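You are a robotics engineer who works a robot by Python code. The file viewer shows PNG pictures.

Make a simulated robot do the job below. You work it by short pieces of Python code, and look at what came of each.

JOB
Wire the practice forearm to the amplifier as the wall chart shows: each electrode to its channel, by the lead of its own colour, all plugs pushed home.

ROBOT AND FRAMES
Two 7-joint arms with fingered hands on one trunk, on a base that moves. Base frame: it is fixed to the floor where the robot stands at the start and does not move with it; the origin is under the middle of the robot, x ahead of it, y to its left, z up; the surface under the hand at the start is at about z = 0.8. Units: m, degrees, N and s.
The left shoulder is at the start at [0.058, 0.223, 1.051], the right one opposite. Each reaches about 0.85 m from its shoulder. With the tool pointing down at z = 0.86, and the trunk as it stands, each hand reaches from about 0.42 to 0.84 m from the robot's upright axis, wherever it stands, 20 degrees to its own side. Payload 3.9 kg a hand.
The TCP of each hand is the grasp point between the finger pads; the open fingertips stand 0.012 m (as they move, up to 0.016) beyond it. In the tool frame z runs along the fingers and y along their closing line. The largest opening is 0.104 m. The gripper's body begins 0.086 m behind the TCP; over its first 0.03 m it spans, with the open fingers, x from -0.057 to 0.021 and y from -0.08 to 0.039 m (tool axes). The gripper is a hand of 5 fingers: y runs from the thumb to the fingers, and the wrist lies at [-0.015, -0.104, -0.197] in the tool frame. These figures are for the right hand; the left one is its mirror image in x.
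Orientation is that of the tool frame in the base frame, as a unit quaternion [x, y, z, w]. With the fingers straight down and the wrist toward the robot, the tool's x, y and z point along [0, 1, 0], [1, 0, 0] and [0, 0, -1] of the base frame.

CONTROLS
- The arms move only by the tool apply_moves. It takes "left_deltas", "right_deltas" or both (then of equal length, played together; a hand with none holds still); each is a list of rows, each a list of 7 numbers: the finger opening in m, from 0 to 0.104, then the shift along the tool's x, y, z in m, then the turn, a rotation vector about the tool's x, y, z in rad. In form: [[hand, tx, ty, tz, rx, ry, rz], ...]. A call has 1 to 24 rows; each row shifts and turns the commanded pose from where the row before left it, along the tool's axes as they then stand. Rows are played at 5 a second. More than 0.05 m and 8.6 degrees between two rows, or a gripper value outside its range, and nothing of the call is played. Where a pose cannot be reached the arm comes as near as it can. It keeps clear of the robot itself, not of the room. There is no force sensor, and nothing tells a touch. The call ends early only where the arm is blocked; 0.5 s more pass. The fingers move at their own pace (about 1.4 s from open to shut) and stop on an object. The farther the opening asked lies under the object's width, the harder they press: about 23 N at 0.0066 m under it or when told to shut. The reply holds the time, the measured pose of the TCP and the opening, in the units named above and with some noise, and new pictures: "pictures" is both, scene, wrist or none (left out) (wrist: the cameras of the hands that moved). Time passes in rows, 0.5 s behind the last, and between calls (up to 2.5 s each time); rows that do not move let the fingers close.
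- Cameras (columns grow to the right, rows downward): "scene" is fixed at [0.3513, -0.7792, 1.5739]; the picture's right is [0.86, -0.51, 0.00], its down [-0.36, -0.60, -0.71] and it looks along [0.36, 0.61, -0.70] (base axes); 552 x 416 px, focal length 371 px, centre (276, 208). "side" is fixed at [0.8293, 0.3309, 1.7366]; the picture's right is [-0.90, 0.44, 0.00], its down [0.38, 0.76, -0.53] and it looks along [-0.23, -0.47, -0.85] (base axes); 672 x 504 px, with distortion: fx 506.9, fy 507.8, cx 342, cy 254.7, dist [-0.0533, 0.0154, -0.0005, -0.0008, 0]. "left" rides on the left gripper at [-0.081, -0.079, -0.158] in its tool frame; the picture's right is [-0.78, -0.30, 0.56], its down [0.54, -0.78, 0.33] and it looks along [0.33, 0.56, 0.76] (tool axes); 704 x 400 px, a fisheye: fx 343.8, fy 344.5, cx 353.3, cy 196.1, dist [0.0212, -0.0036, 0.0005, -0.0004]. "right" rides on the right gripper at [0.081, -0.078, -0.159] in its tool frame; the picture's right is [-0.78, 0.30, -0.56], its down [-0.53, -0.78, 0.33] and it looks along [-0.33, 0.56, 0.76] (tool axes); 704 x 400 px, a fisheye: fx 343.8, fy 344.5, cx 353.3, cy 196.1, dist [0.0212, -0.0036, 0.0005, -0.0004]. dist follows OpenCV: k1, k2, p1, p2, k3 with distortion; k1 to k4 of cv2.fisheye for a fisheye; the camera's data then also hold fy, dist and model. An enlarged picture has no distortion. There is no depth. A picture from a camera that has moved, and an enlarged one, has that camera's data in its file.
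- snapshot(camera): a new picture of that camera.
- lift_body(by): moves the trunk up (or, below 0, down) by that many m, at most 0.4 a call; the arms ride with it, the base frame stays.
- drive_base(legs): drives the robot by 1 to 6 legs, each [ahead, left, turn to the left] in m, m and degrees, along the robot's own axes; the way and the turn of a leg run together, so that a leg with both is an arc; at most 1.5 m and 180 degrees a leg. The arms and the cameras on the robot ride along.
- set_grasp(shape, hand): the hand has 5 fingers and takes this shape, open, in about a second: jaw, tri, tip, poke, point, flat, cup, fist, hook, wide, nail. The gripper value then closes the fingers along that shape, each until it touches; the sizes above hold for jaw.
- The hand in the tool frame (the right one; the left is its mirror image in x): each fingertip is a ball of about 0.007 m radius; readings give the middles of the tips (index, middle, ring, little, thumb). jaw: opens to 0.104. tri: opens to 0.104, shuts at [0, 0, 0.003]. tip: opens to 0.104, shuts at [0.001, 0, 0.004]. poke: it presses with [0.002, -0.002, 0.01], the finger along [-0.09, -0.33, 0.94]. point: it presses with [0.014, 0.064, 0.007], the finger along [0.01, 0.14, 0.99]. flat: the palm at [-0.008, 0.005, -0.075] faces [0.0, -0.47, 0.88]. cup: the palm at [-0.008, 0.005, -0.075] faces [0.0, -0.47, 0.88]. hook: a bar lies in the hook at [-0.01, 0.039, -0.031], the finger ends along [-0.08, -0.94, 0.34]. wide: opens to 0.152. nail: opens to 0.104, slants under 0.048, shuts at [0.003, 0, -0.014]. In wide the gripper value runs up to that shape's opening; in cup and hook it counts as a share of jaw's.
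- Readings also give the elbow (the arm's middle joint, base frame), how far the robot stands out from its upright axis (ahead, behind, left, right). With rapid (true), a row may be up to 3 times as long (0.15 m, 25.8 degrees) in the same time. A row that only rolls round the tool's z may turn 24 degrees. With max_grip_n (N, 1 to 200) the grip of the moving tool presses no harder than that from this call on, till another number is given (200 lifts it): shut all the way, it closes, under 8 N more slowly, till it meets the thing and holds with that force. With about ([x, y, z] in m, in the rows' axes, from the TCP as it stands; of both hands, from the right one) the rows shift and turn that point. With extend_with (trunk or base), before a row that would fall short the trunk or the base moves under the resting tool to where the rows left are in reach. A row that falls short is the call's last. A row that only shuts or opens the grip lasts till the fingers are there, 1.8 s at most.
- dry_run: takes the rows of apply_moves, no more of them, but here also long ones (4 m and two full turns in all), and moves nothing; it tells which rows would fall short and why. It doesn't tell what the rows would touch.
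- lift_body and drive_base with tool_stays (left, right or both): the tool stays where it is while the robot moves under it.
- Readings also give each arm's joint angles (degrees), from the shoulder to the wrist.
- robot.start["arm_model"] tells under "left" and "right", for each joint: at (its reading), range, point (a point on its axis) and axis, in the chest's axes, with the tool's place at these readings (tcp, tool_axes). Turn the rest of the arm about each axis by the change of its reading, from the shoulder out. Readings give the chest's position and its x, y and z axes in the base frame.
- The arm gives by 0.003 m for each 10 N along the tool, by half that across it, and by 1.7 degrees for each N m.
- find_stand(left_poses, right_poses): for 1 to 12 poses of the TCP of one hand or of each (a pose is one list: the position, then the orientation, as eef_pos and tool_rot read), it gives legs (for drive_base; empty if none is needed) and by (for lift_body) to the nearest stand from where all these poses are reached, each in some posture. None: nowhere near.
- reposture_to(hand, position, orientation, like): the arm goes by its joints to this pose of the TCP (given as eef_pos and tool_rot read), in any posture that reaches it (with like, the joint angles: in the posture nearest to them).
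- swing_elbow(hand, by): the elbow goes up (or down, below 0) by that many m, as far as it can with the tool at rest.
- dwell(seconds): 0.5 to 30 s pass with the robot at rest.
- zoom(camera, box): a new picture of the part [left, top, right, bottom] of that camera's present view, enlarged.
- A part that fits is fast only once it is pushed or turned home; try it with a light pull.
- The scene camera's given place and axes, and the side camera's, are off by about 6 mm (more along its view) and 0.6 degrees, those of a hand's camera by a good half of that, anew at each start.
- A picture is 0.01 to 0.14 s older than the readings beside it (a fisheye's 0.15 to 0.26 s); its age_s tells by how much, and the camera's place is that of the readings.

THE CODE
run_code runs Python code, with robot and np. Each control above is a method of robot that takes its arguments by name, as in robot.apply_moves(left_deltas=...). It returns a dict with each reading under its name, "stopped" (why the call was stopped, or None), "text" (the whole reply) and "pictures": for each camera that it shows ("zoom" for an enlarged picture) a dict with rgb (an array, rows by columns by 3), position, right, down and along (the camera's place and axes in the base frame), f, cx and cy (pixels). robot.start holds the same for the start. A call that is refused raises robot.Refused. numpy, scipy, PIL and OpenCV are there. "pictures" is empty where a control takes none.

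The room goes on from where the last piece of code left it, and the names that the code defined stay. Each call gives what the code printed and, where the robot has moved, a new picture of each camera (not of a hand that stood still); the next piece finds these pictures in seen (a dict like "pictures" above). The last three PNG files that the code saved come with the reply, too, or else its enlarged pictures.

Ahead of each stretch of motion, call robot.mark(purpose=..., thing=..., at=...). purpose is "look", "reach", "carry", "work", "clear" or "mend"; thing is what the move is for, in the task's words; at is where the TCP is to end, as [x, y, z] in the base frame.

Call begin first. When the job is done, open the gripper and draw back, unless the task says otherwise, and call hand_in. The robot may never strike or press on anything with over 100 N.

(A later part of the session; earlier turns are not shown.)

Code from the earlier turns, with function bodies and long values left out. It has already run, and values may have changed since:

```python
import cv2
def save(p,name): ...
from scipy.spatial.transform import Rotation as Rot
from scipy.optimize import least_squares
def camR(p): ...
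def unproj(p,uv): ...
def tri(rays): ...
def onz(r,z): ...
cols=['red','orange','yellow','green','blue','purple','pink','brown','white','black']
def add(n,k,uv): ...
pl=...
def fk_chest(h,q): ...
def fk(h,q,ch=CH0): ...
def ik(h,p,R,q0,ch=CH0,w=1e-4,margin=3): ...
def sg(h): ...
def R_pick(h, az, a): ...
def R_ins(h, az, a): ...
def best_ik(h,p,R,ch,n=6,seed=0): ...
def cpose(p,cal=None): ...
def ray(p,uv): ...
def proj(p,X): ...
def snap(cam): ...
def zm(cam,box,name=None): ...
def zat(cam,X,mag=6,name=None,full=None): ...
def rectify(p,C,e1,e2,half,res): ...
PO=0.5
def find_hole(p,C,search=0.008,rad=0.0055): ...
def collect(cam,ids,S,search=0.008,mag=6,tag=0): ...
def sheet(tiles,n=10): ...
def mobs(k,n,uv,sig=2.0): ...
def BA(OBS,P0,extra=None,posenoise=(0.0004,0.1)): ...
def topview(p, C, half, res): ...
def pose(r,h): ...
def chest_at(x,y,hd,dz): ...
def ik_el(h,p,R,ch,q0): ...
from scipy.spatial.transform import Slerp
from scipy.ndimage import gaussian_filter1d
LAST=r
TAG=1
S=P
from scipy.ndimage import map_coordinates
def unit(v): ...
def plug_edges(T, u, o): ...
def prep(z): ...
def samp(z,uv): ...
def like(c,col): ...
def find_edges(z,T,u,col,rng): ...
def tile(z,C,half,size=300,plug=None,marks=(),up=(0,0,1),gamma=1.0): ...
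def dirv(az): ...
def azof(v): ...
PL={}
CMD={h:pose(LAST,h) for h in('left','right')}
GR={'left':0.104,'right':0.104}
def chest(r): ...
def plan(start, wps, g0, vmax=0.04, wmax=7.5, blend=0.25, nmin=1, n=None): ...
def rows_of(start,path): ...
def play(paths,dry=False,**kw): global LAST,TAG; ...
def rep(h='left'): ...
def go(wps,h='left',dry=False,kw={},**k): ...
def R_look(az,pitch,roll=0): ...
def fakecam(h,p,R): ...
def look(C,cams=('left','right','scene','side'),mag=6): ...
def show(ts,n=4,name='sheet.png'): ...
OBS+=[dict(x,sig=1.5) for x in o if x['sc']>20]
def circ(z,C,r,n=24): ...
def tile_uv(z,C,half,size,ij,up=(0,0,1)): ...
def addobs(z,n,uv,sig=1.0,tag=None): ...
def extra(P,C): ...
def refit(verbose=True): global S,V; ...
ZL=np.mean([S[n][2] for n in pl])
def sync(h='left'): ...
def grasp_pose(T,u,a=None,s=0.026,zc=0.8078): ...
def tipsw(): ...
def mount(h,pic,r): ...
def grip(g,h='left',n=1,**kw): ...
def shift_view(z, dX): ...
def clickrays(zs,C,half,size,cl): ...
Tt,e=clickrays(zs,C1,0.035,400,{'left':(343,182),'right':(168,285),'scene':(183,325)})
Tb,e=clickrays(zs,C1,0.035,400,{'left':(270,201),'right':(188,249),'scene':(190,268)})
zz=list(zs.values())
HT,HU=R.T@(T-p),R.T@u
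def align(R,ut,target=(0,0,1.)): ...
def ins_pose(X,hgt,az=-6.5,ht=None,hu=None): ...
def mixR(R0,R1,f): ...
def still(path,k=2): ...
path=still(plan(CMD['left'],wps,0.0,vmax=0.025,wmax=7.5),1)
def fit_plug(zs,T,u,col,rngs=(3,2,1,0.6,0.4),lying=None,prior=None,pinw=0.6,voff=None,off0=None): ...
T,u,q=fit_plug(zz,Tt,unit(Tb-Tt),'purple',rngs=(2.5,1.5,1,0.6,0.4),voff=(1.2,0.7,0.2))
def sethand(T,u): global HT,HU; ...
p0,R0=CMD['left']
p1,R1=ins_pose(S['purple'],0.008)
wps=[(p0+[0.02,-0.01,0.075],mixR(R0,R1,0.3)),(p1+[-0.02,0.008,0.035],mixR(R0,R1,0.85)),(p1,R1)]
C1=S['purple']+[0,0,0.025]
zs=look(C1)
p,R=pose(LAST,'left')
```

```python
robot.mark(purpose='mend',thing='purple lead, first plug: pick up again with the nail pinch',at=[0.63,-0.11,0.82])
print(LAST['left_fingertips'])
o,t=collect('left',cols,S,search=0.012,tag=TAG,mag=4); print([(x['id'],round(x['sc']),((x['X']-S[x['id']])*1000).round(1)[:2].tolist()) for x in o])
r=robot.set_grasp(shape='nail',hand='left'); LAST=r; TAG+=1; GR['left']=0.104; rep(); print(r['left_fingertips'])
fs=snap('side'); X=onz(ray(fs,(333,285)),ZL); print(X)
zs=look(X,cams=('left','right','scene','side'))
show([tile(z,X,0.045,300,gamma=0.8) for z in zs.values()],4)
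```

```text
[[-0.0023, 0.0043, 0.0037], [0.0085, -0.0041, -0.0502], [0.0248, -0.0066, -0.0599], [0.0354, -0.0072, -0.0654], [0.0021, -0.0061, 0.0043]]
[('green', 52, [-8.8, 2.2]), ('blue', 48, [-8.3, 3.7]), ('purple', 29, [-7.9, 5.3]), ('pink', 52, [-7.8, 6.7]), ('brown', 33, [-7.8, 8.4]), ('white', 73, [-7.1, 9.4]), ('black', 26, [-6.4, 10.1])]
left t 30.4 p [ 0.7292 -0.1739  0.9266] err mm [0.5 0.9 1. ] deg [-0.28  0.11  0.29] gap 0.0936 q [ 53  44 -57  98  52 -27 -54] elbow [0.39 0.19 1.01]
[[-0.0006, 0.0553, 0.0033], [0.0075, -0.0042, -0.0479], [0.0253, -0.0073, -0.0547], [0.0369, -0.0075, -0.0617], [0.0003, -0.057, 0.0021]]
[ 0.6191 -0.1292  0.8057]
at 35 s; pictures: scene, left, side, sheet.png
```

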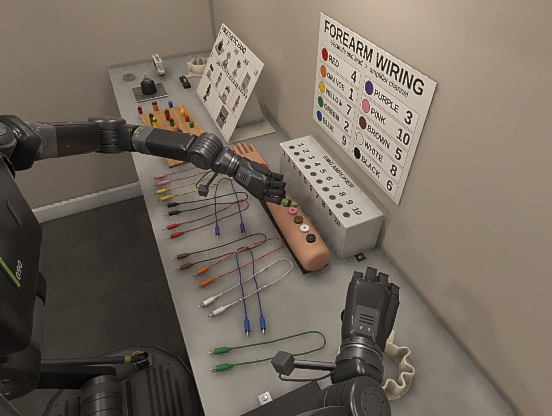

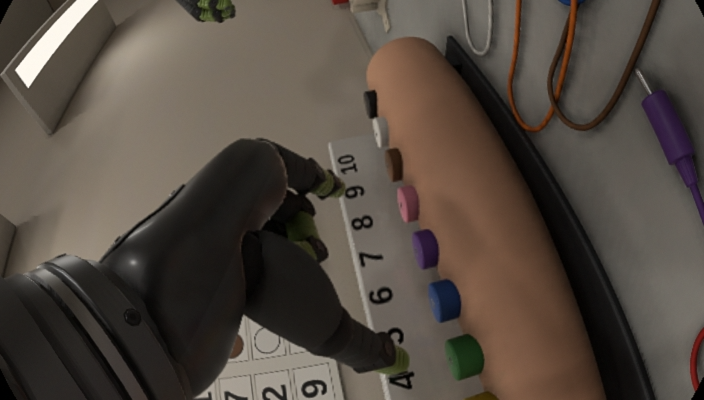

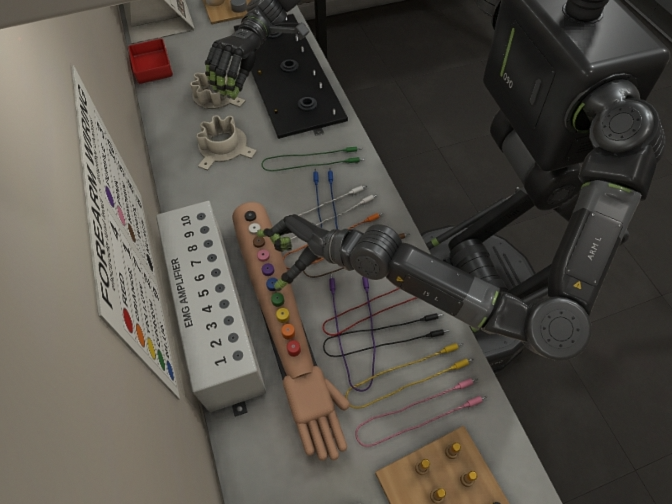

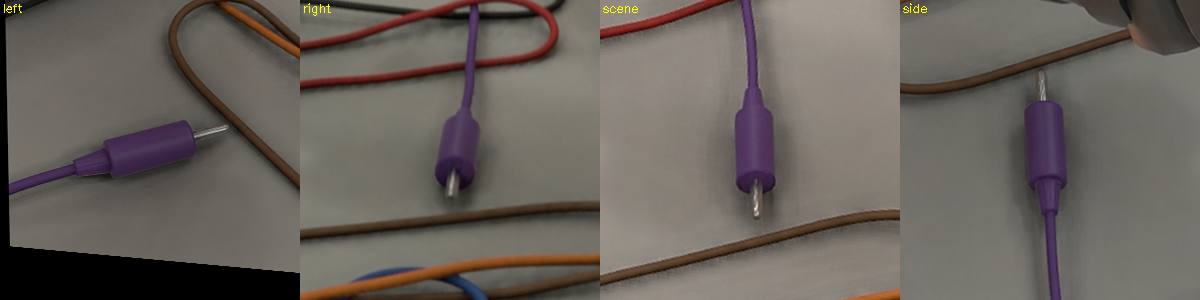

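```python
OBS+=[dict(x,sig=1.5) for x in o]
BA.__defaults__=(None,(0.0008,0.1))
refit()
ZL=np.mean([S[n][2] for n in pl]); print('ZL',ZL)
zz=[zs['scene'],zs['side'],zs['left']]
T,u,q=fit_plug(zz,X-dirv(68)*0.027,dirv(68),'purple',rngs=(3,2,1,0.6,0.4),lying=ZL,voff=(0.3,0.3,1.5)); print(T,azof(-u),q,[z['off']*1000 for z in zz]); PL['puA']=(T,u)
show([tile(z,T+u*0.025,0.03,250,plug=(T+z['off'],u)) for z in zz],3,'a.png')
A=25
Rg=R_pick('left',azof(-u),A); c=T+u*0.027; pg=c-Rg@np.array([-0.002,0,-0.008])+[0,0,0.003]
sync(); p0,R0=CMD['left']; p1=pg+[0,0,0.03]
wps=[(p0+[-0.04,0.01,0.02],mixR(R0,Rg,0.3),0.06),(p1+[0.01,0,0.04],mixR(R0,Rg,0.8),0.022),(p1,Rg,0.022)]
r=play({'left':still(plan(CMD['left'],wps,GR['left'],vmax=0.03,wmax=7.8),1)}); print(r['left_fingertips']); tw=tipsw()
C1=tw.mean(0)+[0,0,-0.003]; zs=look(C1,cams=('left','right','scene'))
show([tile(z,C1,0.035,420,marks=[tw],gamma=0.7) for z in zs.values()],3)
```

```text
scene [-3.9  3.1  0.3] [-0.02 -0.16 -0.03] 0.45
side [-0.9  0.8 -0.6] [0.18 0.24 0.01] 0.43
left [-0.7 -2.2 -2.8] [ 0.26 -0.31 -0.2 ] 0.39
right [-1.9  1.9  5.6] [ 0.05 -0.11  0.19] 0.74
('left', 0) [-0.  -0.4  0.1] [-0.03 -0.01 -0.08]
('left', 1) [ 0.6 -0.7  0.6] [ 0.09 -0.01  0.02]
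('left', 2) [ 0.1  0.8 -0.5] [-0.04  0.02  0.02]
('left', 8) [-0.7  0.2 -0.3] [ 0.01 -0.03  0.03]
('right', 0) [-1.1  0.  -0.2] [ 0.02  0.01 -0.  ]
('right', 1) [0.1 0.2 0.1] [-0.06  0.04  0.04]
('right', 2) [ 0.8 -0.1  0.3] [ 0.04 -0.06 -0.02]
tip0_2 [ 0.2 -0.  -0.2]
tip1_2 [-0.1  0.   0.1]
[ 0.7554 -0.0074  0.8901] [ 0.7204 -0.3114  0.8901] [ 0.8489 -0.0181  0.9282] [ 0.814  -0.3221  0.9282] [ 0.5782 -0.14    0.8055]
ZL 0.8054740513631184
[ 0.6104 -0.1543  0.8056] 246.91046830325115 [[8, 7, 7, 3], [7, 1, 4, 4], [22, 13, 12, 2]] [array([0.1855, 0.0715, 0.1218]), array([-0.1648, -0.0282,  0.0539]), array([-0.9676, -0.3836, -0.1717])]
left t 40.3 p [ 0.619  -0.1305  0.8297] err mm [-1.4  0.4 -0.8] deg [0.22 0.22 0.15] gap 0.0228 q [ 32  39 -32 101  56 -62  27] elbow [0.33 0.19 0.94]
[[-0.003, 0.0179, -0.0136], [0.0092, -0.0039, -0.0472], [0.0249, -0.0067, -0.0546], [0.0369, -0.0075, -0.0617], [-0.0019, -0.019, -0.0152]]
at 40 s; pictures: scene, left, side, a.png, sheet.png
```

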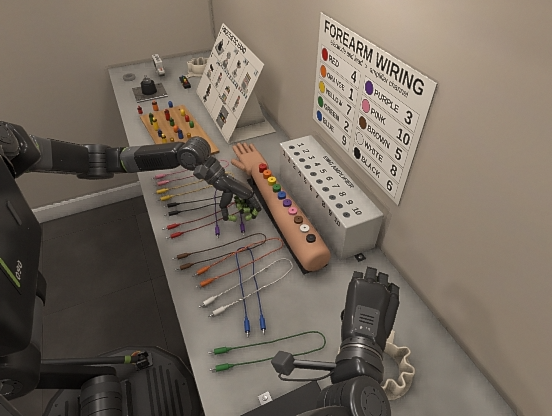

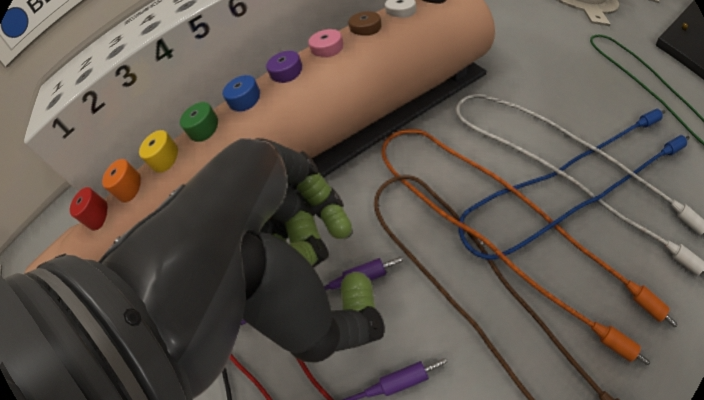

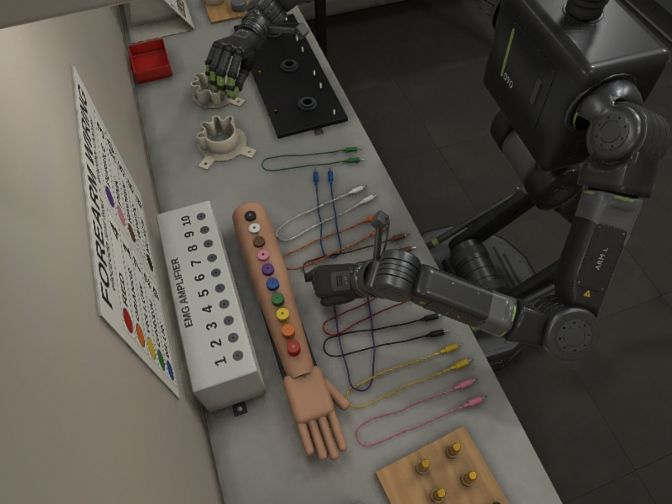

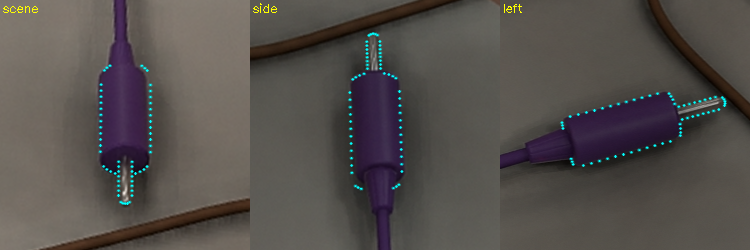

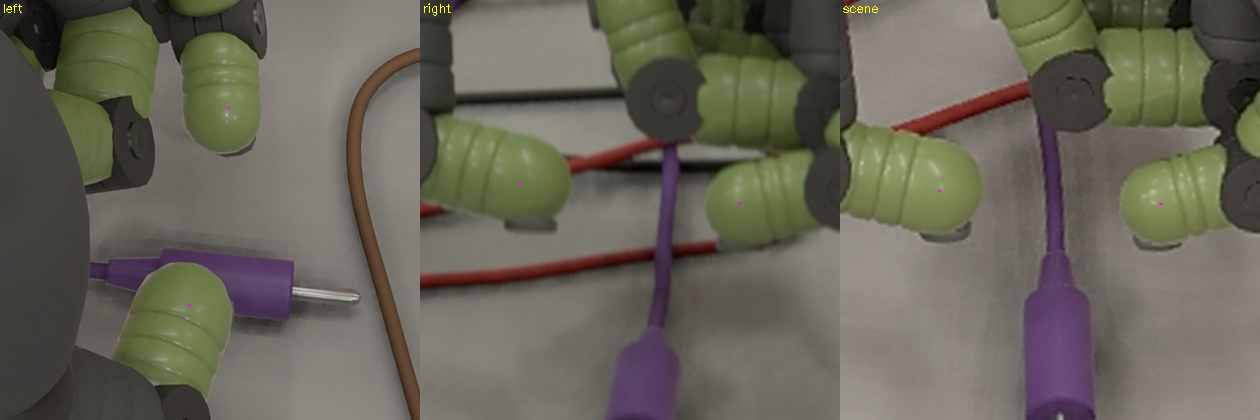

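```python
RB=0.0058
o,t=collect('left',cols,S,search=0.005,tag=TAG,mag=4); print([(x['id'],round(x['sc']),((x['X']-S[x['id']])*1000).round(1)[:2].tolist()) for x in o]); OBS+=[x for x in o if x['sc']>45]
r=robot.set_grasp(shape='tip',hand='left'); LAST=r; TAG+=1; GR['left']=0.104; rep()
A=35
T,u=PL['puA']; pg,Rg=grasp_pose(T,u,s=0.027,zc=0.8062); print(pg)
sync()
path=plan(CMD['left'],[(pg+[0,0,0.02],Rg,0.022)],0.07,n=5); path=[(a,b,0.022) for a,b,c in path]
path+=[(pg+[0,0,dz],Rg,0.022) for dz in (0.012,0.005,0.001,0,0)]
r=play({'left':path}); print(r['left_fingertips']); tw=tipsw(); print(tw)
C0=T+u*0.024; zs=look(C0,cams=('left','right','scene'))
show([tile(z,C0,0.03,400,marks=[tw],gamma=0.7) for z in zs.values()],3)
```

```text
[('red', 115, [-3.5, 0.2]), ('orange', 98, [-3.3, 0.4]), ('yellow', 97, [-2.9, 0.7]), ('green', 123, [-2.6, 1.1]), ('blue', 132, [-2.3, 1.5]), ('purple', 116, [-1.9, 1.8]), ('pink', 82, [-1.6, 2.3]), ('brown', 109, [-1.2, 2.7])]
left t 41.2 p [ 0.619  -0.1308  0.8299] err mm [-1.4  0.1 -0.6] deg [0.22 0.22 0.15] gap 0.091 q [ 32  39 -32 101  56 -62  27] elbow [0.33 0.19 0.94]
[ 0.6226 -0.1276  0.8095]
left t 44.0 p [ 0.6237 -0.1287  0.8108] err mm [ 1.1 -1.1  1.3] deg [-0.35 -0.23 -0.09] gap 0.0197 q [ 28  38 -28  93  69 -55  17] elbow [0.32 0.19 0.93]
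[[0.0002, 0.0171, 0.0045], [0.0092, -0.0039, -0.0472], [0.0249, -0.0067, -0.0546], [0.0369, -0.0075, -0.0617], [-0.0014, -0.0181, 0.0025]]
[[ 0.6385 -0.1377  0.8071]
 [ 0.6061 -0.124   0.8095]]
at 44 s; pictures: scene, left, side, sheet.png
```

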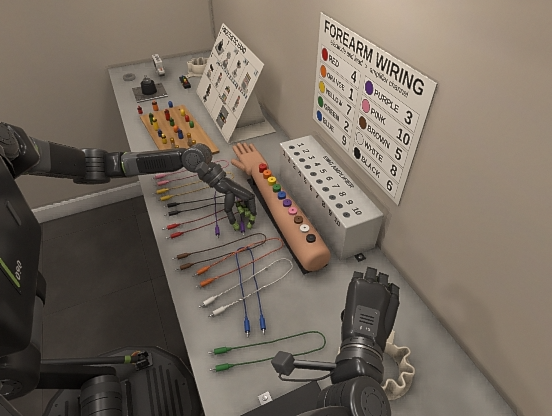

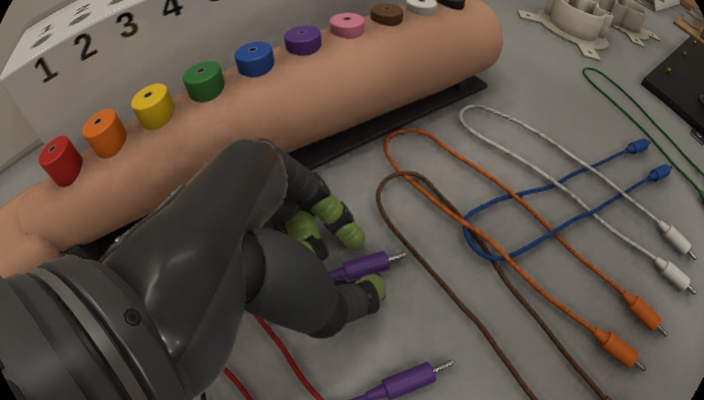

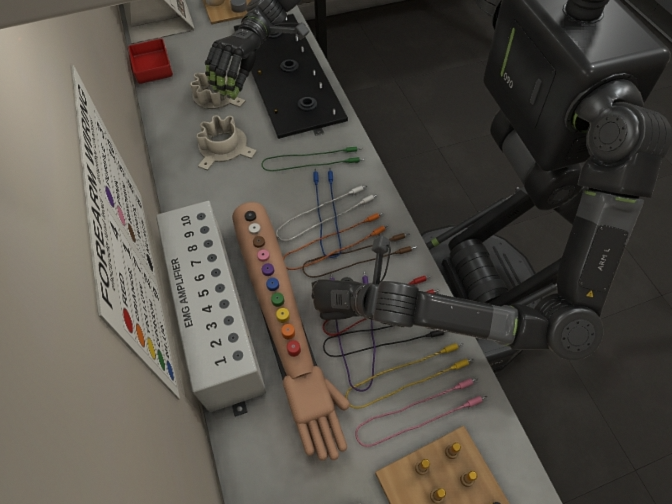

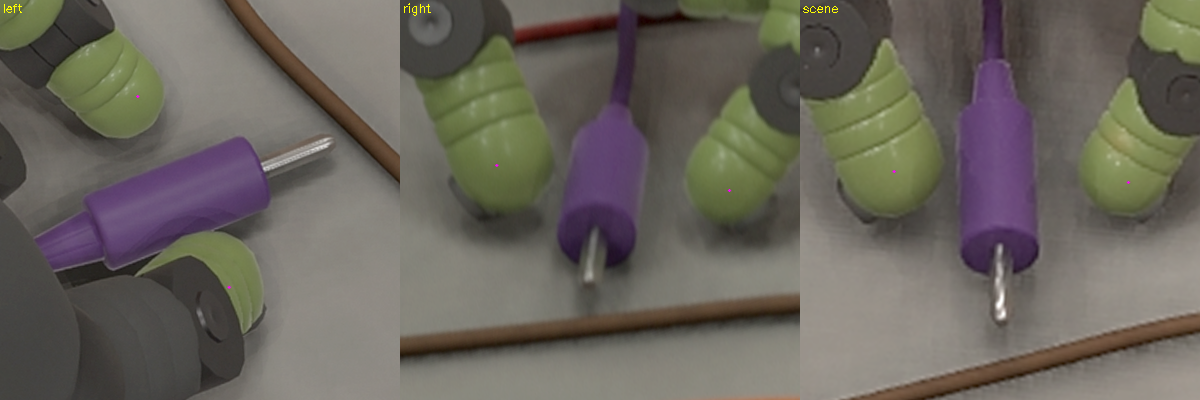

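```python
r=grip(0.0,max_grip_n=5); print(r['left_fingertips']); print(tipsw())
za=look(C0,cams=('left','right','scene')); Ta=[tile(z,C0,0.025,330,gamma=0.7) for z in za.values()]
robot.mark(purpose='carry',thing='purple lead, first plug to the purple electrode',at=(S['purple']+[0,0,0.016]).round(3).tolist())
p0,R0=CMD['left']
r=play({'left':[(p0+[0,0,dz],R0,0.0) for dz in (0.004,0.011,0.019,0.027,0.035,0.035)]})
print(r['left_fingertips']); tw=tipsw(); print(tw)
C1=C0+[0,0,0.034]
zs=look(C1,cams=('left','right','scene'))
show(Ta+[tile(z,C1,0.025,330,marks=[tw],gamma=0.7) for z in zs.values()],3)
```

```text
left t 45.2 p [ 0.6236 -0.127   0.8104] err mm [1.  0.6 0.9] deg [-0.23 -0.15 -0.03] gap 0.0047 q [ 28  38 -28  93  69 -55  17] elbow [0.32 0.19 0.93]
[[-0.0009, 0.0096, 0.0044], [0.0084, -0.0037, -0.0487], [0.0252, -0.007, -0.0582], [0.0361, -0.0076, -0.0645], [-0.0017, -0.0118, 0.0027]]
[[ 0.6312 -0.1338  0.8074]
 [ 0.6116 -0.1251  0.8091]]
left t 46.6 p [ 0.623  -0.1282  0.8439] err mm [ 0.4 -0.6 -0.6] deg [-0.17 -0.24 -0.01] gap 0.0063 q [ 30  40 -27  97  69 -59  21] elbow [0.32 0.19 0.94]
[[-0.0009, 0.0096, 0.0044], [0.0089, -0.0037, -0.0543], [0.025, -0.006, -0.0613], [0.0373, -0.0069, -0.0663], [-0.001, -0.0122, 0.0031]]
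[[ 0.6306 -0.135   0.8409]
 [ 0.6108 -0.1258  0.8419]]
at 47 s; pictures: scene, left, side, sheet.png
```

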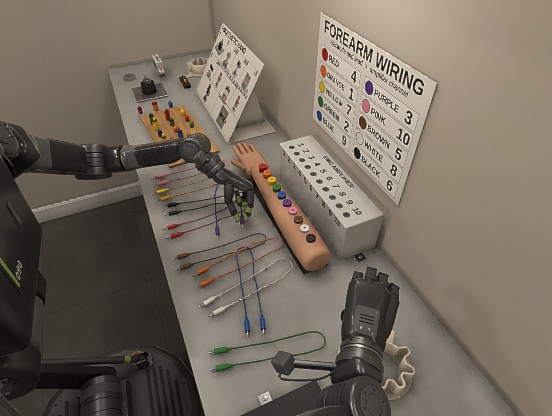

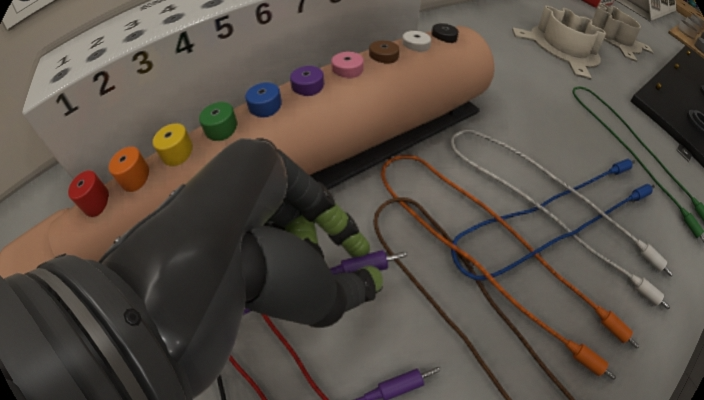

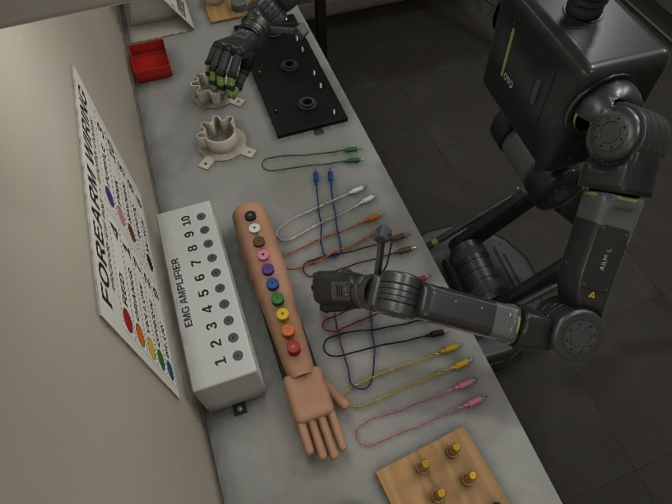

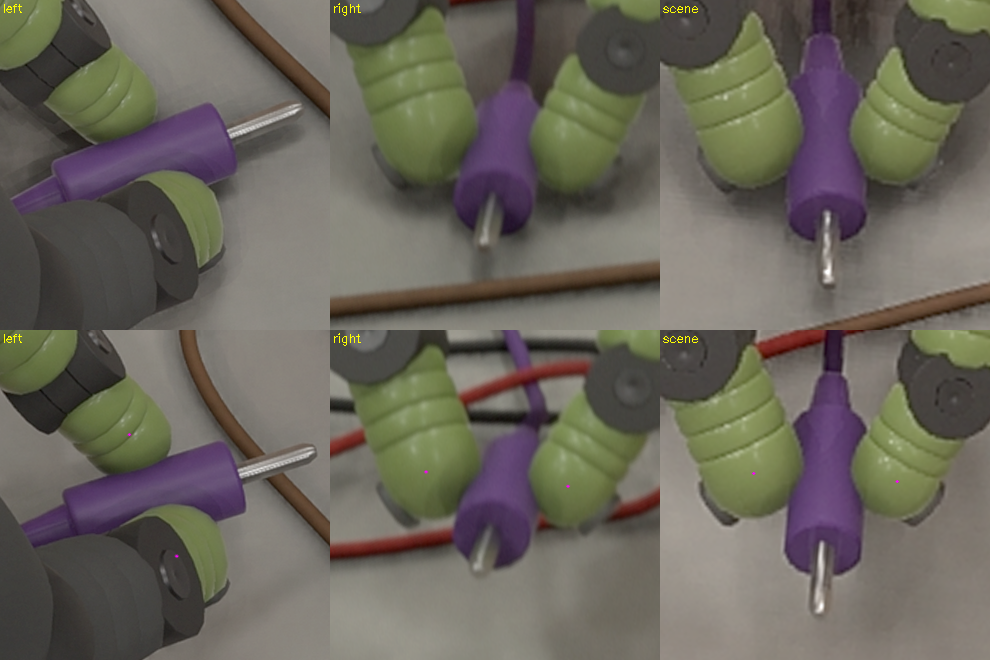

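```python
zz=list(zs.values())
T1,u1,q=fit_plug(zz,T+[0,0,0.035],unit(u+[0,0,-0.06]),'purple',rngs=(2.5,1.5,1,0.6,0.4),voff=(1.2,0.7,0.2)); print(q,[z['off']*1000 for z in zz]); sethand(T1,u1)
Ta=[tile(z,C1,0.025,330,plug=(T1+z['off'],u1),gamma=0.7) for z in zz]
r=robot.dwell(seconds=4); LAST=r; rep(); print(r['left_fingertips'])
zs=look(C1,cams=('left','right','scene')); zz=list(zs.values())
T1,u1,q=fit_plug(zz,T1,u1,'purple',rngs=(2.5,1.5,1,0.6,0.4),voff=(1.2,0.7,0.2)); print(q,[z['off']*1000 for z in zz]); sethand(T1,u1)
show(Ta+[tile(z,C1,0.025,330,plug=(T1+z['off'],u1),gamma=0.7) for z in zz],3)
```

```text
[[11, 2, 10, 1], [9, 4, 6, 5], [7, 8, 14, 3]] [array([-0.7325, -0.861 ,  0.1756]), array([ 0.6445, -0.3319, -0.2833]), array([-0.0371,  0.055 ,  0.0336])]
in hand [-21.5  -1.9  19.9] [ 0.866  0.035 -0.498] lean 29.9 pinch at 26.6 off 3.2
left t 50.8 p [ 0.623  -0.1283  0.8436] err mm [ 0.4 -0.7 -0.9] deg [-0.17 -0.24 -0.01] gap 0.0063 q [ 30  40 -27  97  69 -59  21] elbow [0.32 0.19 0.94]
[[-0.0009, 0.0096, 0.0044], [0.0089, -0.0037, -0.0543], [0.025, -0.006, -0.0613], [0.0373, -0.0069, -0.0663], [-0.001, -0.0122, 0.0031]]
[[11, 3, 10, 1], [11, 2, 6, 4], [6, 5, 13, 3]] [array([-0.7235, -0.7604,  0.135 ]), array([ 0.6683, -0.3484, -0.3032]), array([-0.0373,  0.051 ,  0.0302])]
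in hand [-21.6  -2.1  19.7] [ 0.866  0.042 -0.499] lean 29.9 pinch at 26.7 off 3.0
at 51 s; pictures: scene, side, sheet.png
```

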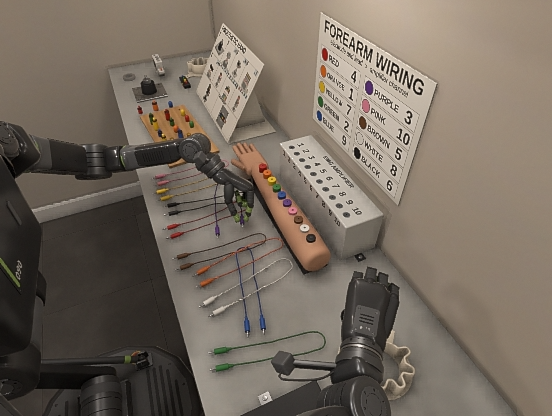

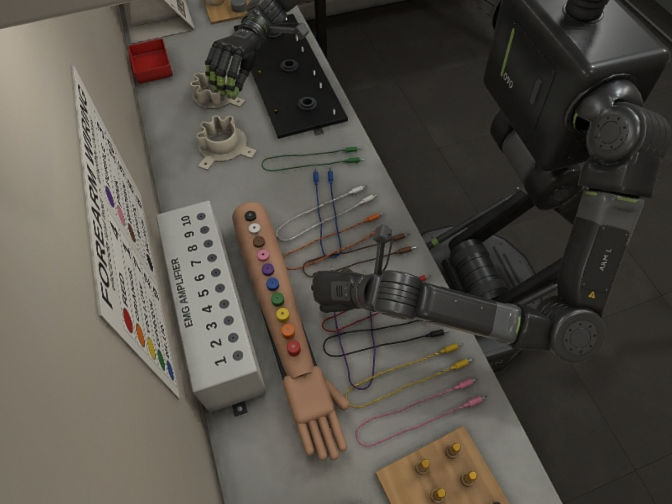

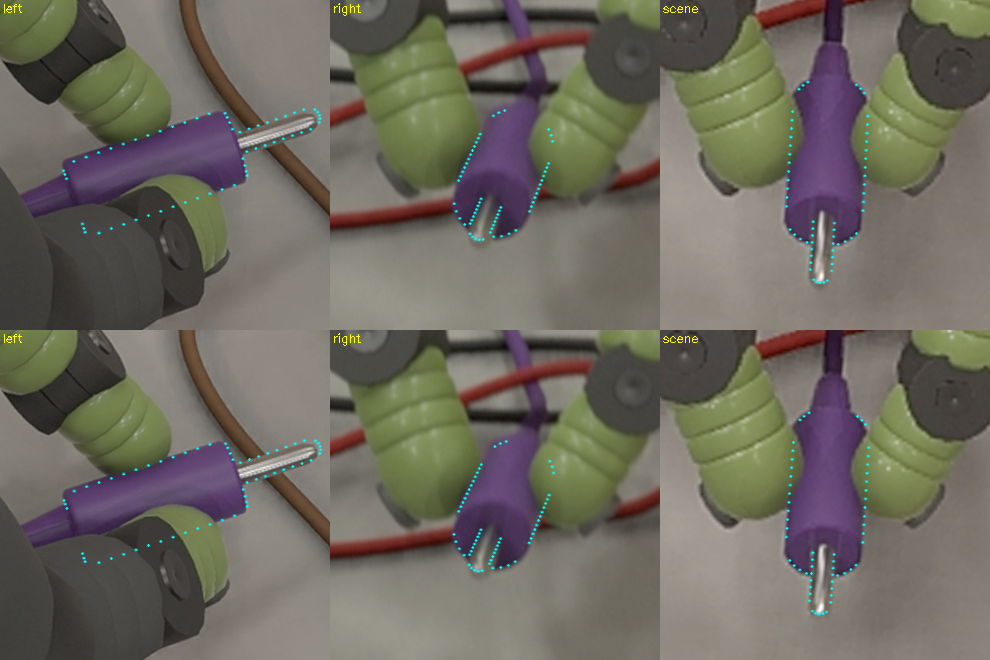

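```python
sync(); p0,R0=CMD['left']; p1,R1=ins_pose(S['purple'],0.008); print(p1)
pm=p1+[-0.06,0.015,0.015]
wps=[(p0+[0.005,0,0.06],mixR(R0,R1,0.35)),(pm,R1)]
r=play({'left':still(plan(CMD['left'],wps,0.0,vmax=0.02,wmax=6.5),1)}); print(r['left_fingertips'])
p,R=pose(LAST,'left'); C1=p+R@HT+[0,0,0.03]; zs=look(C1)
show([tile(z,C1,0.05,400,plug=(p+R@HT,R@HU),gamma=0.8) for z in zs.values()],2)
```

```text
[ 0.7296 -0.1764  0.9268]
left t 55.2 p [ 0.6696 -0.1611  0.9443] err mm [-0.   0.3  2.5] deg [ 0.15  0.31 -0.12] gap 0.0065 q [ 45  48 -49 113  43 -36 -48] elbow [0.36 0.22 1.  ]
[[-0.0009, 0.0096, 0.0044], [0.0089, -0.0037, -0.0543], [0.025, -0.006, -0.0613], [0.0373, -0.0069, -0.0663], [-0.0016, -0.0104, 0.0026]]
at 55 s; pictures: scene, left, side, sheet.png
```

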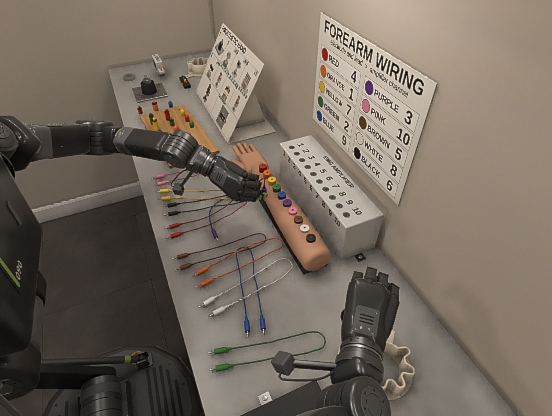

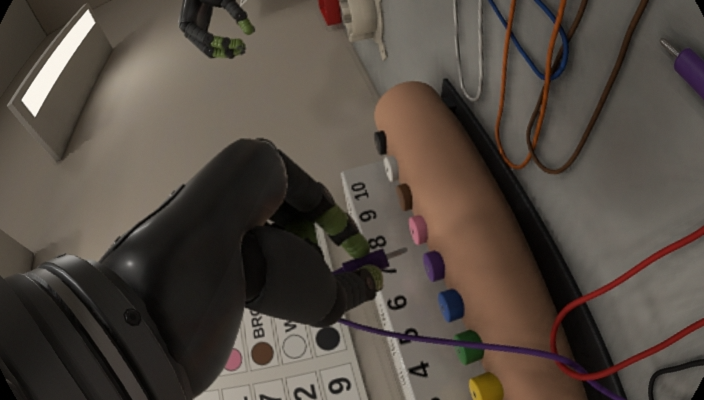

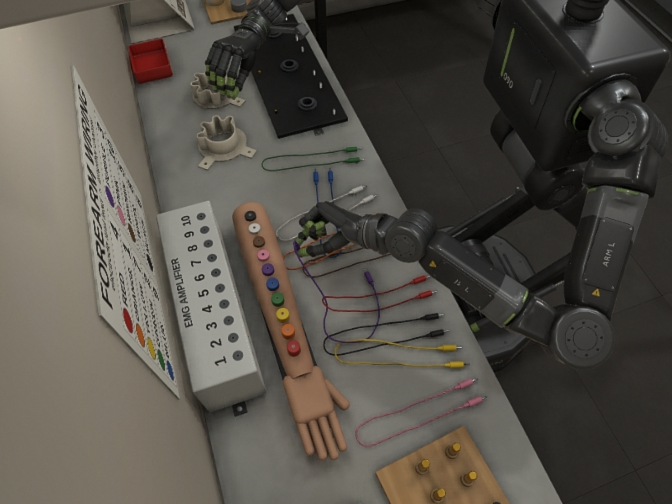

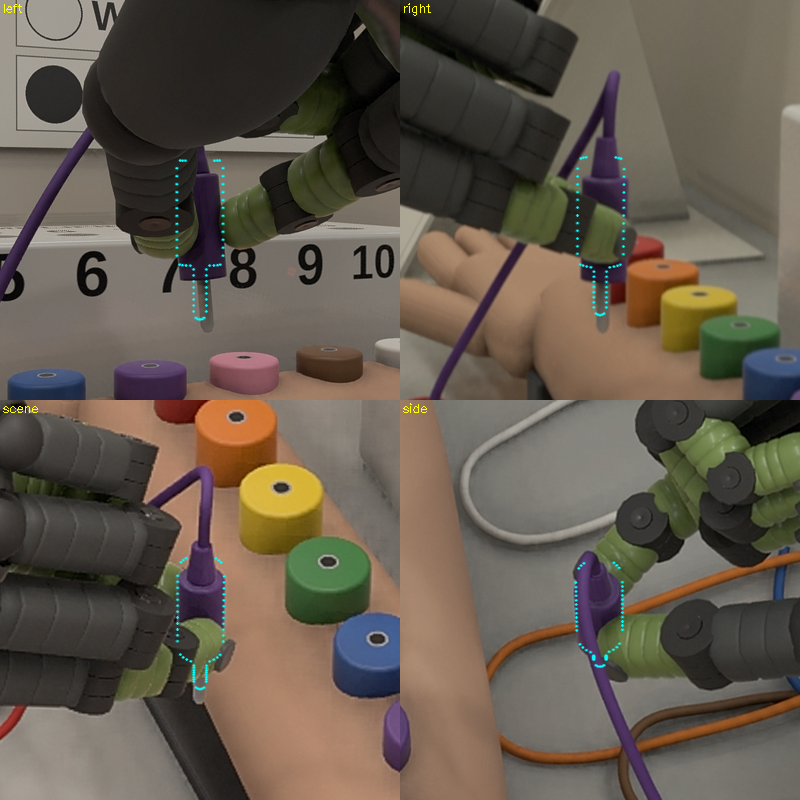

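```python
def sock_contour(n):
    a=np.linspace(0,2*np.pi,28,endpoint=False); e=np.c_[np.cos(a),np.sin(a),0*a]; t=np.c_[-np.sin(a),np.cos(a),0*a]
    rr=[(0.00225,1.0),(0.003,1.0)]+([(0.0091,1.0)] if not isinstance(n,str) else [])
    return np.vstack([S[n]+e*r for r,w in rr]),np.vstack([t for r,w in rr]),np.concatenate([np.full(28,w) for r,w in rr])
def hole_shift(z,ns,search=0.003,C=None):
    o,_=cpose(z); C=S[ns[0]] if C is None else C; v=unit(C-o); e1=unit(np.cross(v,[0,0,1.])); e2=np.cross(v,e1)
    G=np.sqrt(prep(z)+10); gx=cv2.Sobel(G,cv2.CV_32F,1,0,ksize=3)/8; gy=cv2.Sobel(G,cv2.CV_32F,0,1,ksize=3)/8
    hh,ww=G.shape[:2]; Ps=[];Ts=[];Ws=[]
    for n in ns:
        uv=proj(z,S[n])
        if 15<uv[0]<ww-15 and 15<uv[1]<hh-15:
            a,b,c=sock_contour(n); Ps.append(a);Ts.append(b);Ws.append(c)
    if not Ps: return np.zeros(3),0,0
    Pp=np.vstack(Ps);Tt=np.vstack(Ts);W=np.concatenate(Ws)
    uv=proj(z,Pp); t=proj(z,Pp+Tt*1e-4)-uv; t/=np.linalg.norm(t,axis=1)[:,None]; nn=np.c_[-t[:,1],t[:,0]]
    J1=(proj(z,Pp+e1*0.001)-uv); J2=(proj(z,Pp+e2*0.001)-uv)
    def score(A,B):
        q=(uv[None]+A.reshape(-1,1,1)*J1[None]+B.reshape(-1,1,1)*J2[None]-PO).astype(np.float32)
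        a=cv2.remap(gx,q[...,0],q[...,1],cv2.INTER_LINEAR); b=cv2.remap(gy,q[...,0],q[...,1],cv2.INTER_LINEAR)
        gn=np.linalg.norm(a*nn[None,:,0:1]+b*nn[None,:,1:2],axis=2); gt=np.linalg.norm(a*t[None,:,0:1]+b*t[None,:,1:2],axis=2)
        return ((np.sqrt(gn)-np.sqrt(gt))*W).sum(1)/W.sum()
    g=np.arange(-search*1000,search*1000+.01,0.1); A_,B_=np.meshgrid(g,g); s=score(A_,B_).reshape(A_.shape)
    s2=gaussian_filter1d(gaussian_filter1d(s,1.0,axis=0),1.0,axis=1); j,i=np.unravel_index(s2.argmax(),s.shape)
    m=np.hypot(A_-g[i],B_-g[j]); w=np.clip(s2-0.85*s2.max(),0,None)*(m<0.5); a=(A_*w).sum()/w.sum(); b=(B_*w).sum()/w.sum()
    return (a*e1+b*e2)*0.001,float(s2.max()),float(s2[m>1.0].max())
def nbrs(n,k=1):
    row=cols if isinstance(n,str) else list(range(1,11)); i=row.index(n)
    return [n]+[row[j] for j in range(max(0,i-k),min(10,i+k+1)) if j!=i and row[j] not in DONE]
DONE=set()
MR=Rot.from_rotvec(np.radians([-38.55,-38.45,-143.65])).as_matrix(); MT=np.array([-0.0809,-0.0795,-0.1583])
def camtool(z):
    R=camR(z)@MR.T; return np.array(z['position'])-R@MT,R
def measure(n,col,T0=None,u0=None,cams=('left','right','scene','side'),rngs=(2.5,1.5,1,0.6,0.4),half=0.035,size=330,fit=True,Cz=0.02,name='sheet.png',keep=False):
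    global zs,HT,HU,MT_,MU_
    X=S[n]; C=X+[0,0,Cz]; zs=look(C,cams)
    for c,z in zs.items():
        off,s1,s2=hole_shift(z,nbrs(n),0.004 if c in('left','right') else 0.001)
        ok=s1>0.12 and s1>1.15*s2
        if ok and c in('left','right'): shift_view(z,-off)
        print(c,'shift',(off*1000).round(1),'%.2f %.2f'%(s1,s2),'' if ok else 'NO',end=' | ')
    print()
    p,R=camtool(zs['left']); zz=list(zs.values())
    T=p+R@HT if T0 is None else T0; u=R@HU if u0 is None else u0
    if fit:
        zs['side']['w']=0.5 if 'side' in zs else 0
        T,u,q=fit_plug(zz,T,u,col,rngs=rngs,voff=[{'left':0.3,'right':0.3,'scene':0.15,'side':0.15}[c] for c in zs])
        print('inliers',q,'voff',[round(float(np.linalg.norm(z['off'])*1000),2) for z in zz])
        ht,hu=R.T@(T-p),R.T@u; c=np.array([0,0,0.004]); s=(c-ht)@hu; dd=np.linalg.norm(ht+hu*s-c)
        print('in hand',(ht*1000).round(1),hu.round(3),'lean %.1f'%np.degrees(np.arctan2(-hu[2],hu[0])),'pinch at %.1f off %.1f'%(s*1000,dd*1000),'change',((ht-HT)*1000).round(1))
        if not keep and 0.016<s<0.04 and dd<0.008: HT,HU=ht,hu
    print('tip - hole mm',((T-X)*1000).round(2),'tilt deg',np.degrees(u[:2]).round(1),'tool - CMD',((p-CMD['left'][0])*1000).round(1))
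    MT_,MU_=T,u
    show([tile(z,C,half,size,plug=(T+z.get('off',0),u),marks=[sock_contour(n)[0][28:56:2]],gamma=0.8) for z in zz],4 if size<=330 else 2,name)
    return T,u
p1,R1=ins_pose(S['purple'],0.011); p1=p1+[0,0,0.0025]
r=play({'left':still(plan(CMD['left'],[(p1+[-0.015,0.004,0.008],R1),(p1,R1)],0.0,vmax=0.015),1)})
HT=HT+np.array([-0.002,0,0.001])
T,u=measure('purple','purple',size=400)
```

```text
left t 56.8 p [ 0.7307 -0.1766  0.9333] err mm [ 1.1 -0.2  1. ] deg [-0.03 -0.04 -0.07] gap 0.0068 q [ 52  42 -54  98  51 -32 -58] elbow [0.39 0.18 1.  ]
left shift [-0.5 -1.   0.4] 0.58 0.40  | right shift [ 0.9 -0.6 -0.2] 0.44 0.35  | scene shift [ 0. -0. -0.] 0.58 0.34  | side shift [ 0.   0.1 -0. ] 0.56 0.28  | 
inliers [[8, 16, 11, 0], [0, 0, 4, 0], [0, 4, 2, 0], [0, 14, 0, 2]] voff [0.02, 0.02, 0.0, 0.0]
in hand [-23.8  -0.8  19.1] [ 0.905 -0.015 -0.426] lean 25.2 pinch at 27.9 off 3.7 change [-0.2  1.3 -1.6]
tip - hole mm [-2.8   0.29 12.81] tilt deg [5.  2.8] tool - CMD [-1.1  1.5  0.8]
at 57 s; pictures: scene, left, side, sheet.png
```

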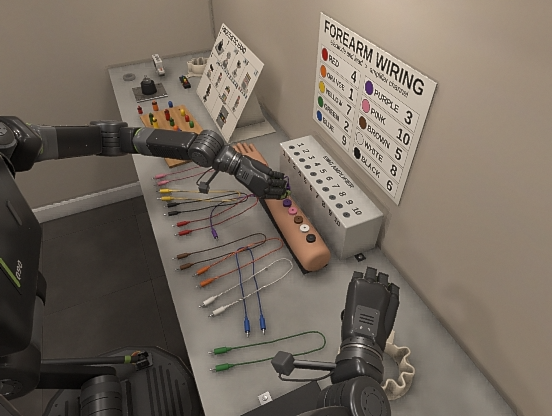

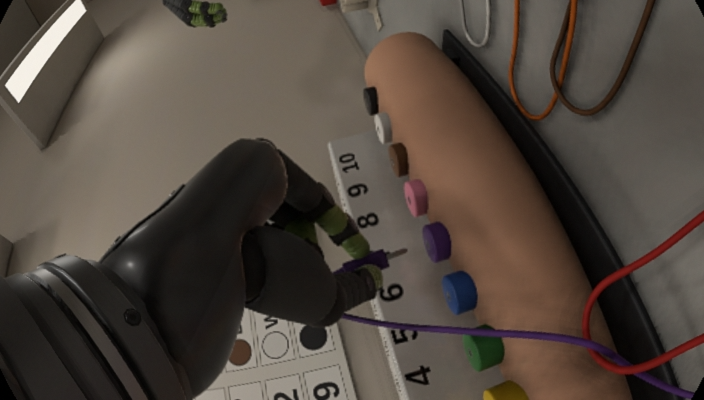

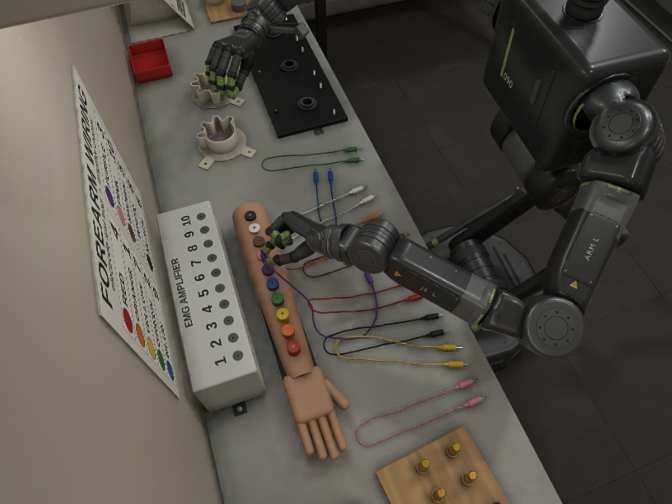

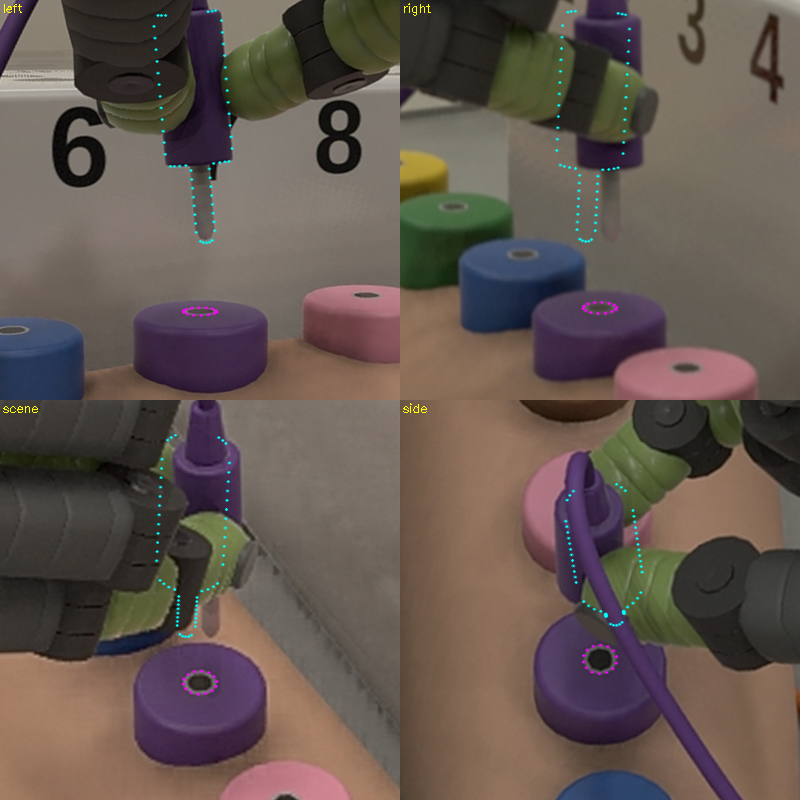

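```python
def coarse(zs_,T,u,col,rng=0.009,step=0.0005):
    g=np.arange(-rng*1.8,rng*1.8+1e-9,step); maps=[]
    for z in zs_:
        o,_=cpose(z); C=T+u*0.027; v=unit(C-o); e1=unit(np.cross(u,v)); e2=np.cross(v,e1)
        Pp,N,K=plug_edges(T,u,o); m=(K==0)|(K==2); Pp,N=Pp[m],N[m]; W=np.where(K[m]==0,1.,1.5)
        L=like(prep(z),col).astype(np.float32); A_,B_=np.meshgrid(g,g)
        D=A_.reshape(-1,1,1)*e1+B_.reshape(-1,1,1)*e2
        def at(X):
            q=(proj(z,X[None]+D)-PO).astype(np.float32); return cv2.remap(L,q[...,0],q[...,1],cv2.INTER_LINEAR)
        li=at(Pp-N*0.0009); lo=at(Pp+N*0.0009)
        s=(((li-lo)+0.2*li)*W).sum(1)/W.sum(); maps.append((s.reshape(A_.shape).astype(np.float32),e1,e2,z.get('w',1)))
    g3=np.arange(-rng,rng+1e-9,step); G=np.stack(np.meshgrid(g3,g3,g3,indexing='ij'),-1).reshape(-1,3)
    tot=-0.03*(G**2).sum(1)/rng**2
    for s,e1,e2,w in maps: tot=tot+w*map_coordinates(gaussian_filter1d(gaussian_filter1d(s,1,axis=0),1,axis=1),[(G@e2-g[0])/step,(G@e1-g[0])/step],order=1)
    return T+G[tot.argmax()]
_m=measure
def measure(n,col,T0=None,u0=None,cams=('left','right','scene','side'),rngs=(1.5,1.2,1,0.6,0.4),half=0.035,size=330,crs=0.008,Cz=0.02,name='sheet.png',keep=False,reuse=False):
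    global zs,HT,HU,MT_,MU_
    X=S[n]; C=X+[0,0,Cz]
    if not reuse:
        zs=look(C,cams)
        for c,z in zs.items():
            off,s1,s2=hole_shift(z,nbrs(n),0.004 if c in('left','right') else 0.001)
            ok=s1>0.12 and s1>1.1*s2
            if ok and c in('left','right'): shift_view(z,-off)
            if c in('left','right'): print(c,'shift',(off*1000).round(1),'%.2f %.2f'%(s1,s2),'' if ok else 'NO',end=' | ')
        print()
    p,R=camtool(zs['left']); zz=list(zs.values())
    T=p+R@HT if T0 is None else T0; u=R@HU if u0 is None else u0
    if 'side' in zs: zs['side']['w']=0.5
    if crs: T=coarse(zz,T,u,col,crs)
    T,u,q=fit_plug(zz,T,u,col,rngs=rngs,voff=[{'left':0.3,'right':0.3,'scene':0.15,'side':0.15}[c] for c in zs])
    print('inliers',q,'voff',[round(float(np.linalg.norm(z['off'])*1000),2) for z in zz])
    ht,hu=R.T@(T-p),R.T@u; c=np.array([0,0,0.004]); s=(c-ht)@hu; dd=np.linalg.norm(ht+hu*s-c)
    print('in hand',(ht*1000).round(1),hu.round(3),'lean %.1f'%np.degrees(np.arctan2(-hu[2],hu[0])),'pinch at %.1f off %.1f'%(s*1000,dd*1000),'change',((ht-HT)*1000).round(1))
    if not keep and 0.016<s<0.04 and dd<0.009: HT,HU=ht,hu
    print('tip - hole mm',((T-X)*1000).round(2),'tilt deg',np.degrees(u[:2]).round(1),'tool - CMD',((p-CMD['left'][0])*1000).round(1))
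    MT_,MU_=T,u
    show([tile(z,C,half,size,plug=(T+z.get('off',0),u),marks=[sock_contour(n)[0][28:56:2]],gamma=0.8) for z in zz],4 if size<=330 else 2,name)
    return T,u
T,u=measure('purple','purple',size=400,u0=np.array([0,0.04,1.]))
print(LAST['left_fingertips'],tipsw()-S['purple'])
```

```text
left shift [-0.5 -1.   0.4] 0.58 0.40  | right shift [ 0.9 -0.6 -0.2] 0.45 0.36  | 
inliers [[8, 16, 10, 5], [8, 15, 9, 3], [7, 13, 0, 5], [14, 8, 6, 2]] voff [0.02, 0.11, 0.05, 0.02]
in hand [-21.8   0.9  22.8] [ 0.874 -0.042 -0.485] lean 29.0 pinch at 28.2 off 5.8 change [2.  1.7 3.7]
tip - hole mm [ 1.13 -1.84 12.75] tilt deg [1.4 4.8] tool - CMD [-1.1  1.5  0.8]
[[-0.0009, 0.0096, 0.0044], [0.0089, -0.0037, -0.0543], [0.025, -0.006, -0.0613], [0.0373, -0.0069, -0.0663], [-0.0016, -0.0104, 0.0026]] [[-0.0031 -0.0104  0.0406]
 [-0.0027  0.0097  0.0401]]
at 57 s; pictures: sheet.png
```

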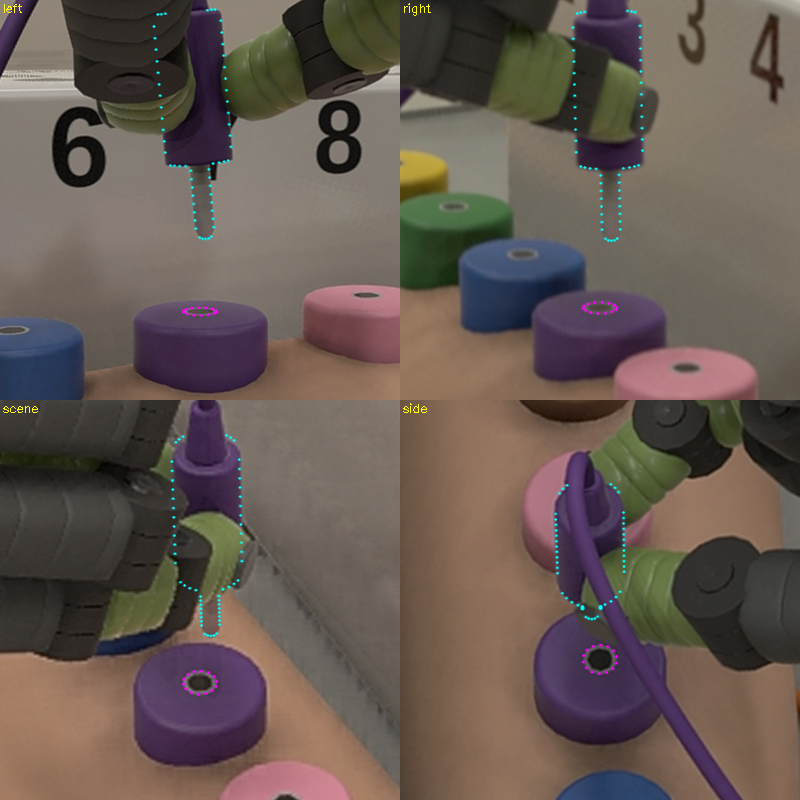

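```python
def corrected(n,hgt,tilt=1.0,dxy=(0,0)):
    p,R=CMD['left']; D=align(np.eye(3),MU_)
    D=Rot.from_rotvec(Rot.from_matrix(D).as_rotvec()*tilt).as_matrix()
    return S[n]+[dxy[0],dxy[1],hgt]+D@(p-MT_),D@R
p1,R1=corrected('purple',0.0015)
r=play({'left':still(plan(CMD['left'],[(p1,R1)],0.0,n=3),1)}); print(r['left_fingertips'])
T,u=measure('purple','purple',crs=0.004)
```

```text
left t 58.0 p [ 0.7272 -0.1773  0.9212] err mm [-0.6 -0.3  0.3] deg [-0.08 -0.02 -0.07] gap 0.0067 q [ 52  41 -55  99  46 -35 -57] elbow [0.39 0.18 1.  ]
[[-0.0009, 0.0096, 0.0044], [0.0089, -0.0037, -0.0543], [0.025, -0.006, -0.0613], [0.0373, -0.0069, -0.0663], [-0.0016, -0.0104, 0.0026]]
left shift [-0.7 -0.6 -1.6] 0.41 0.34  | right shift [ 0.9 -0.7 -0.3] 0.41 0.34  | 
inliers [[9, 16, 11, 5], [6, 14, 9, 5], [8, 6, 0, 3], [12, 6, 3, 1]] voff [0.13, 0.25, 0.03, 0.02]
in hand [-22.    0.5  22. ] [ 0.876 -0.043 -0.48 ] lean 28.7 pinch at 27.9 off 5.2 change [-0.2 -0.4 -0.8]
tip - hole mm [-1.16  0.01  2.3 ] tilt deg [ 0.3 -0.1] tool - CMD [-1.5  0.9  1.4]
at 58 s; pictures: scene, left, side, sheet.png
```

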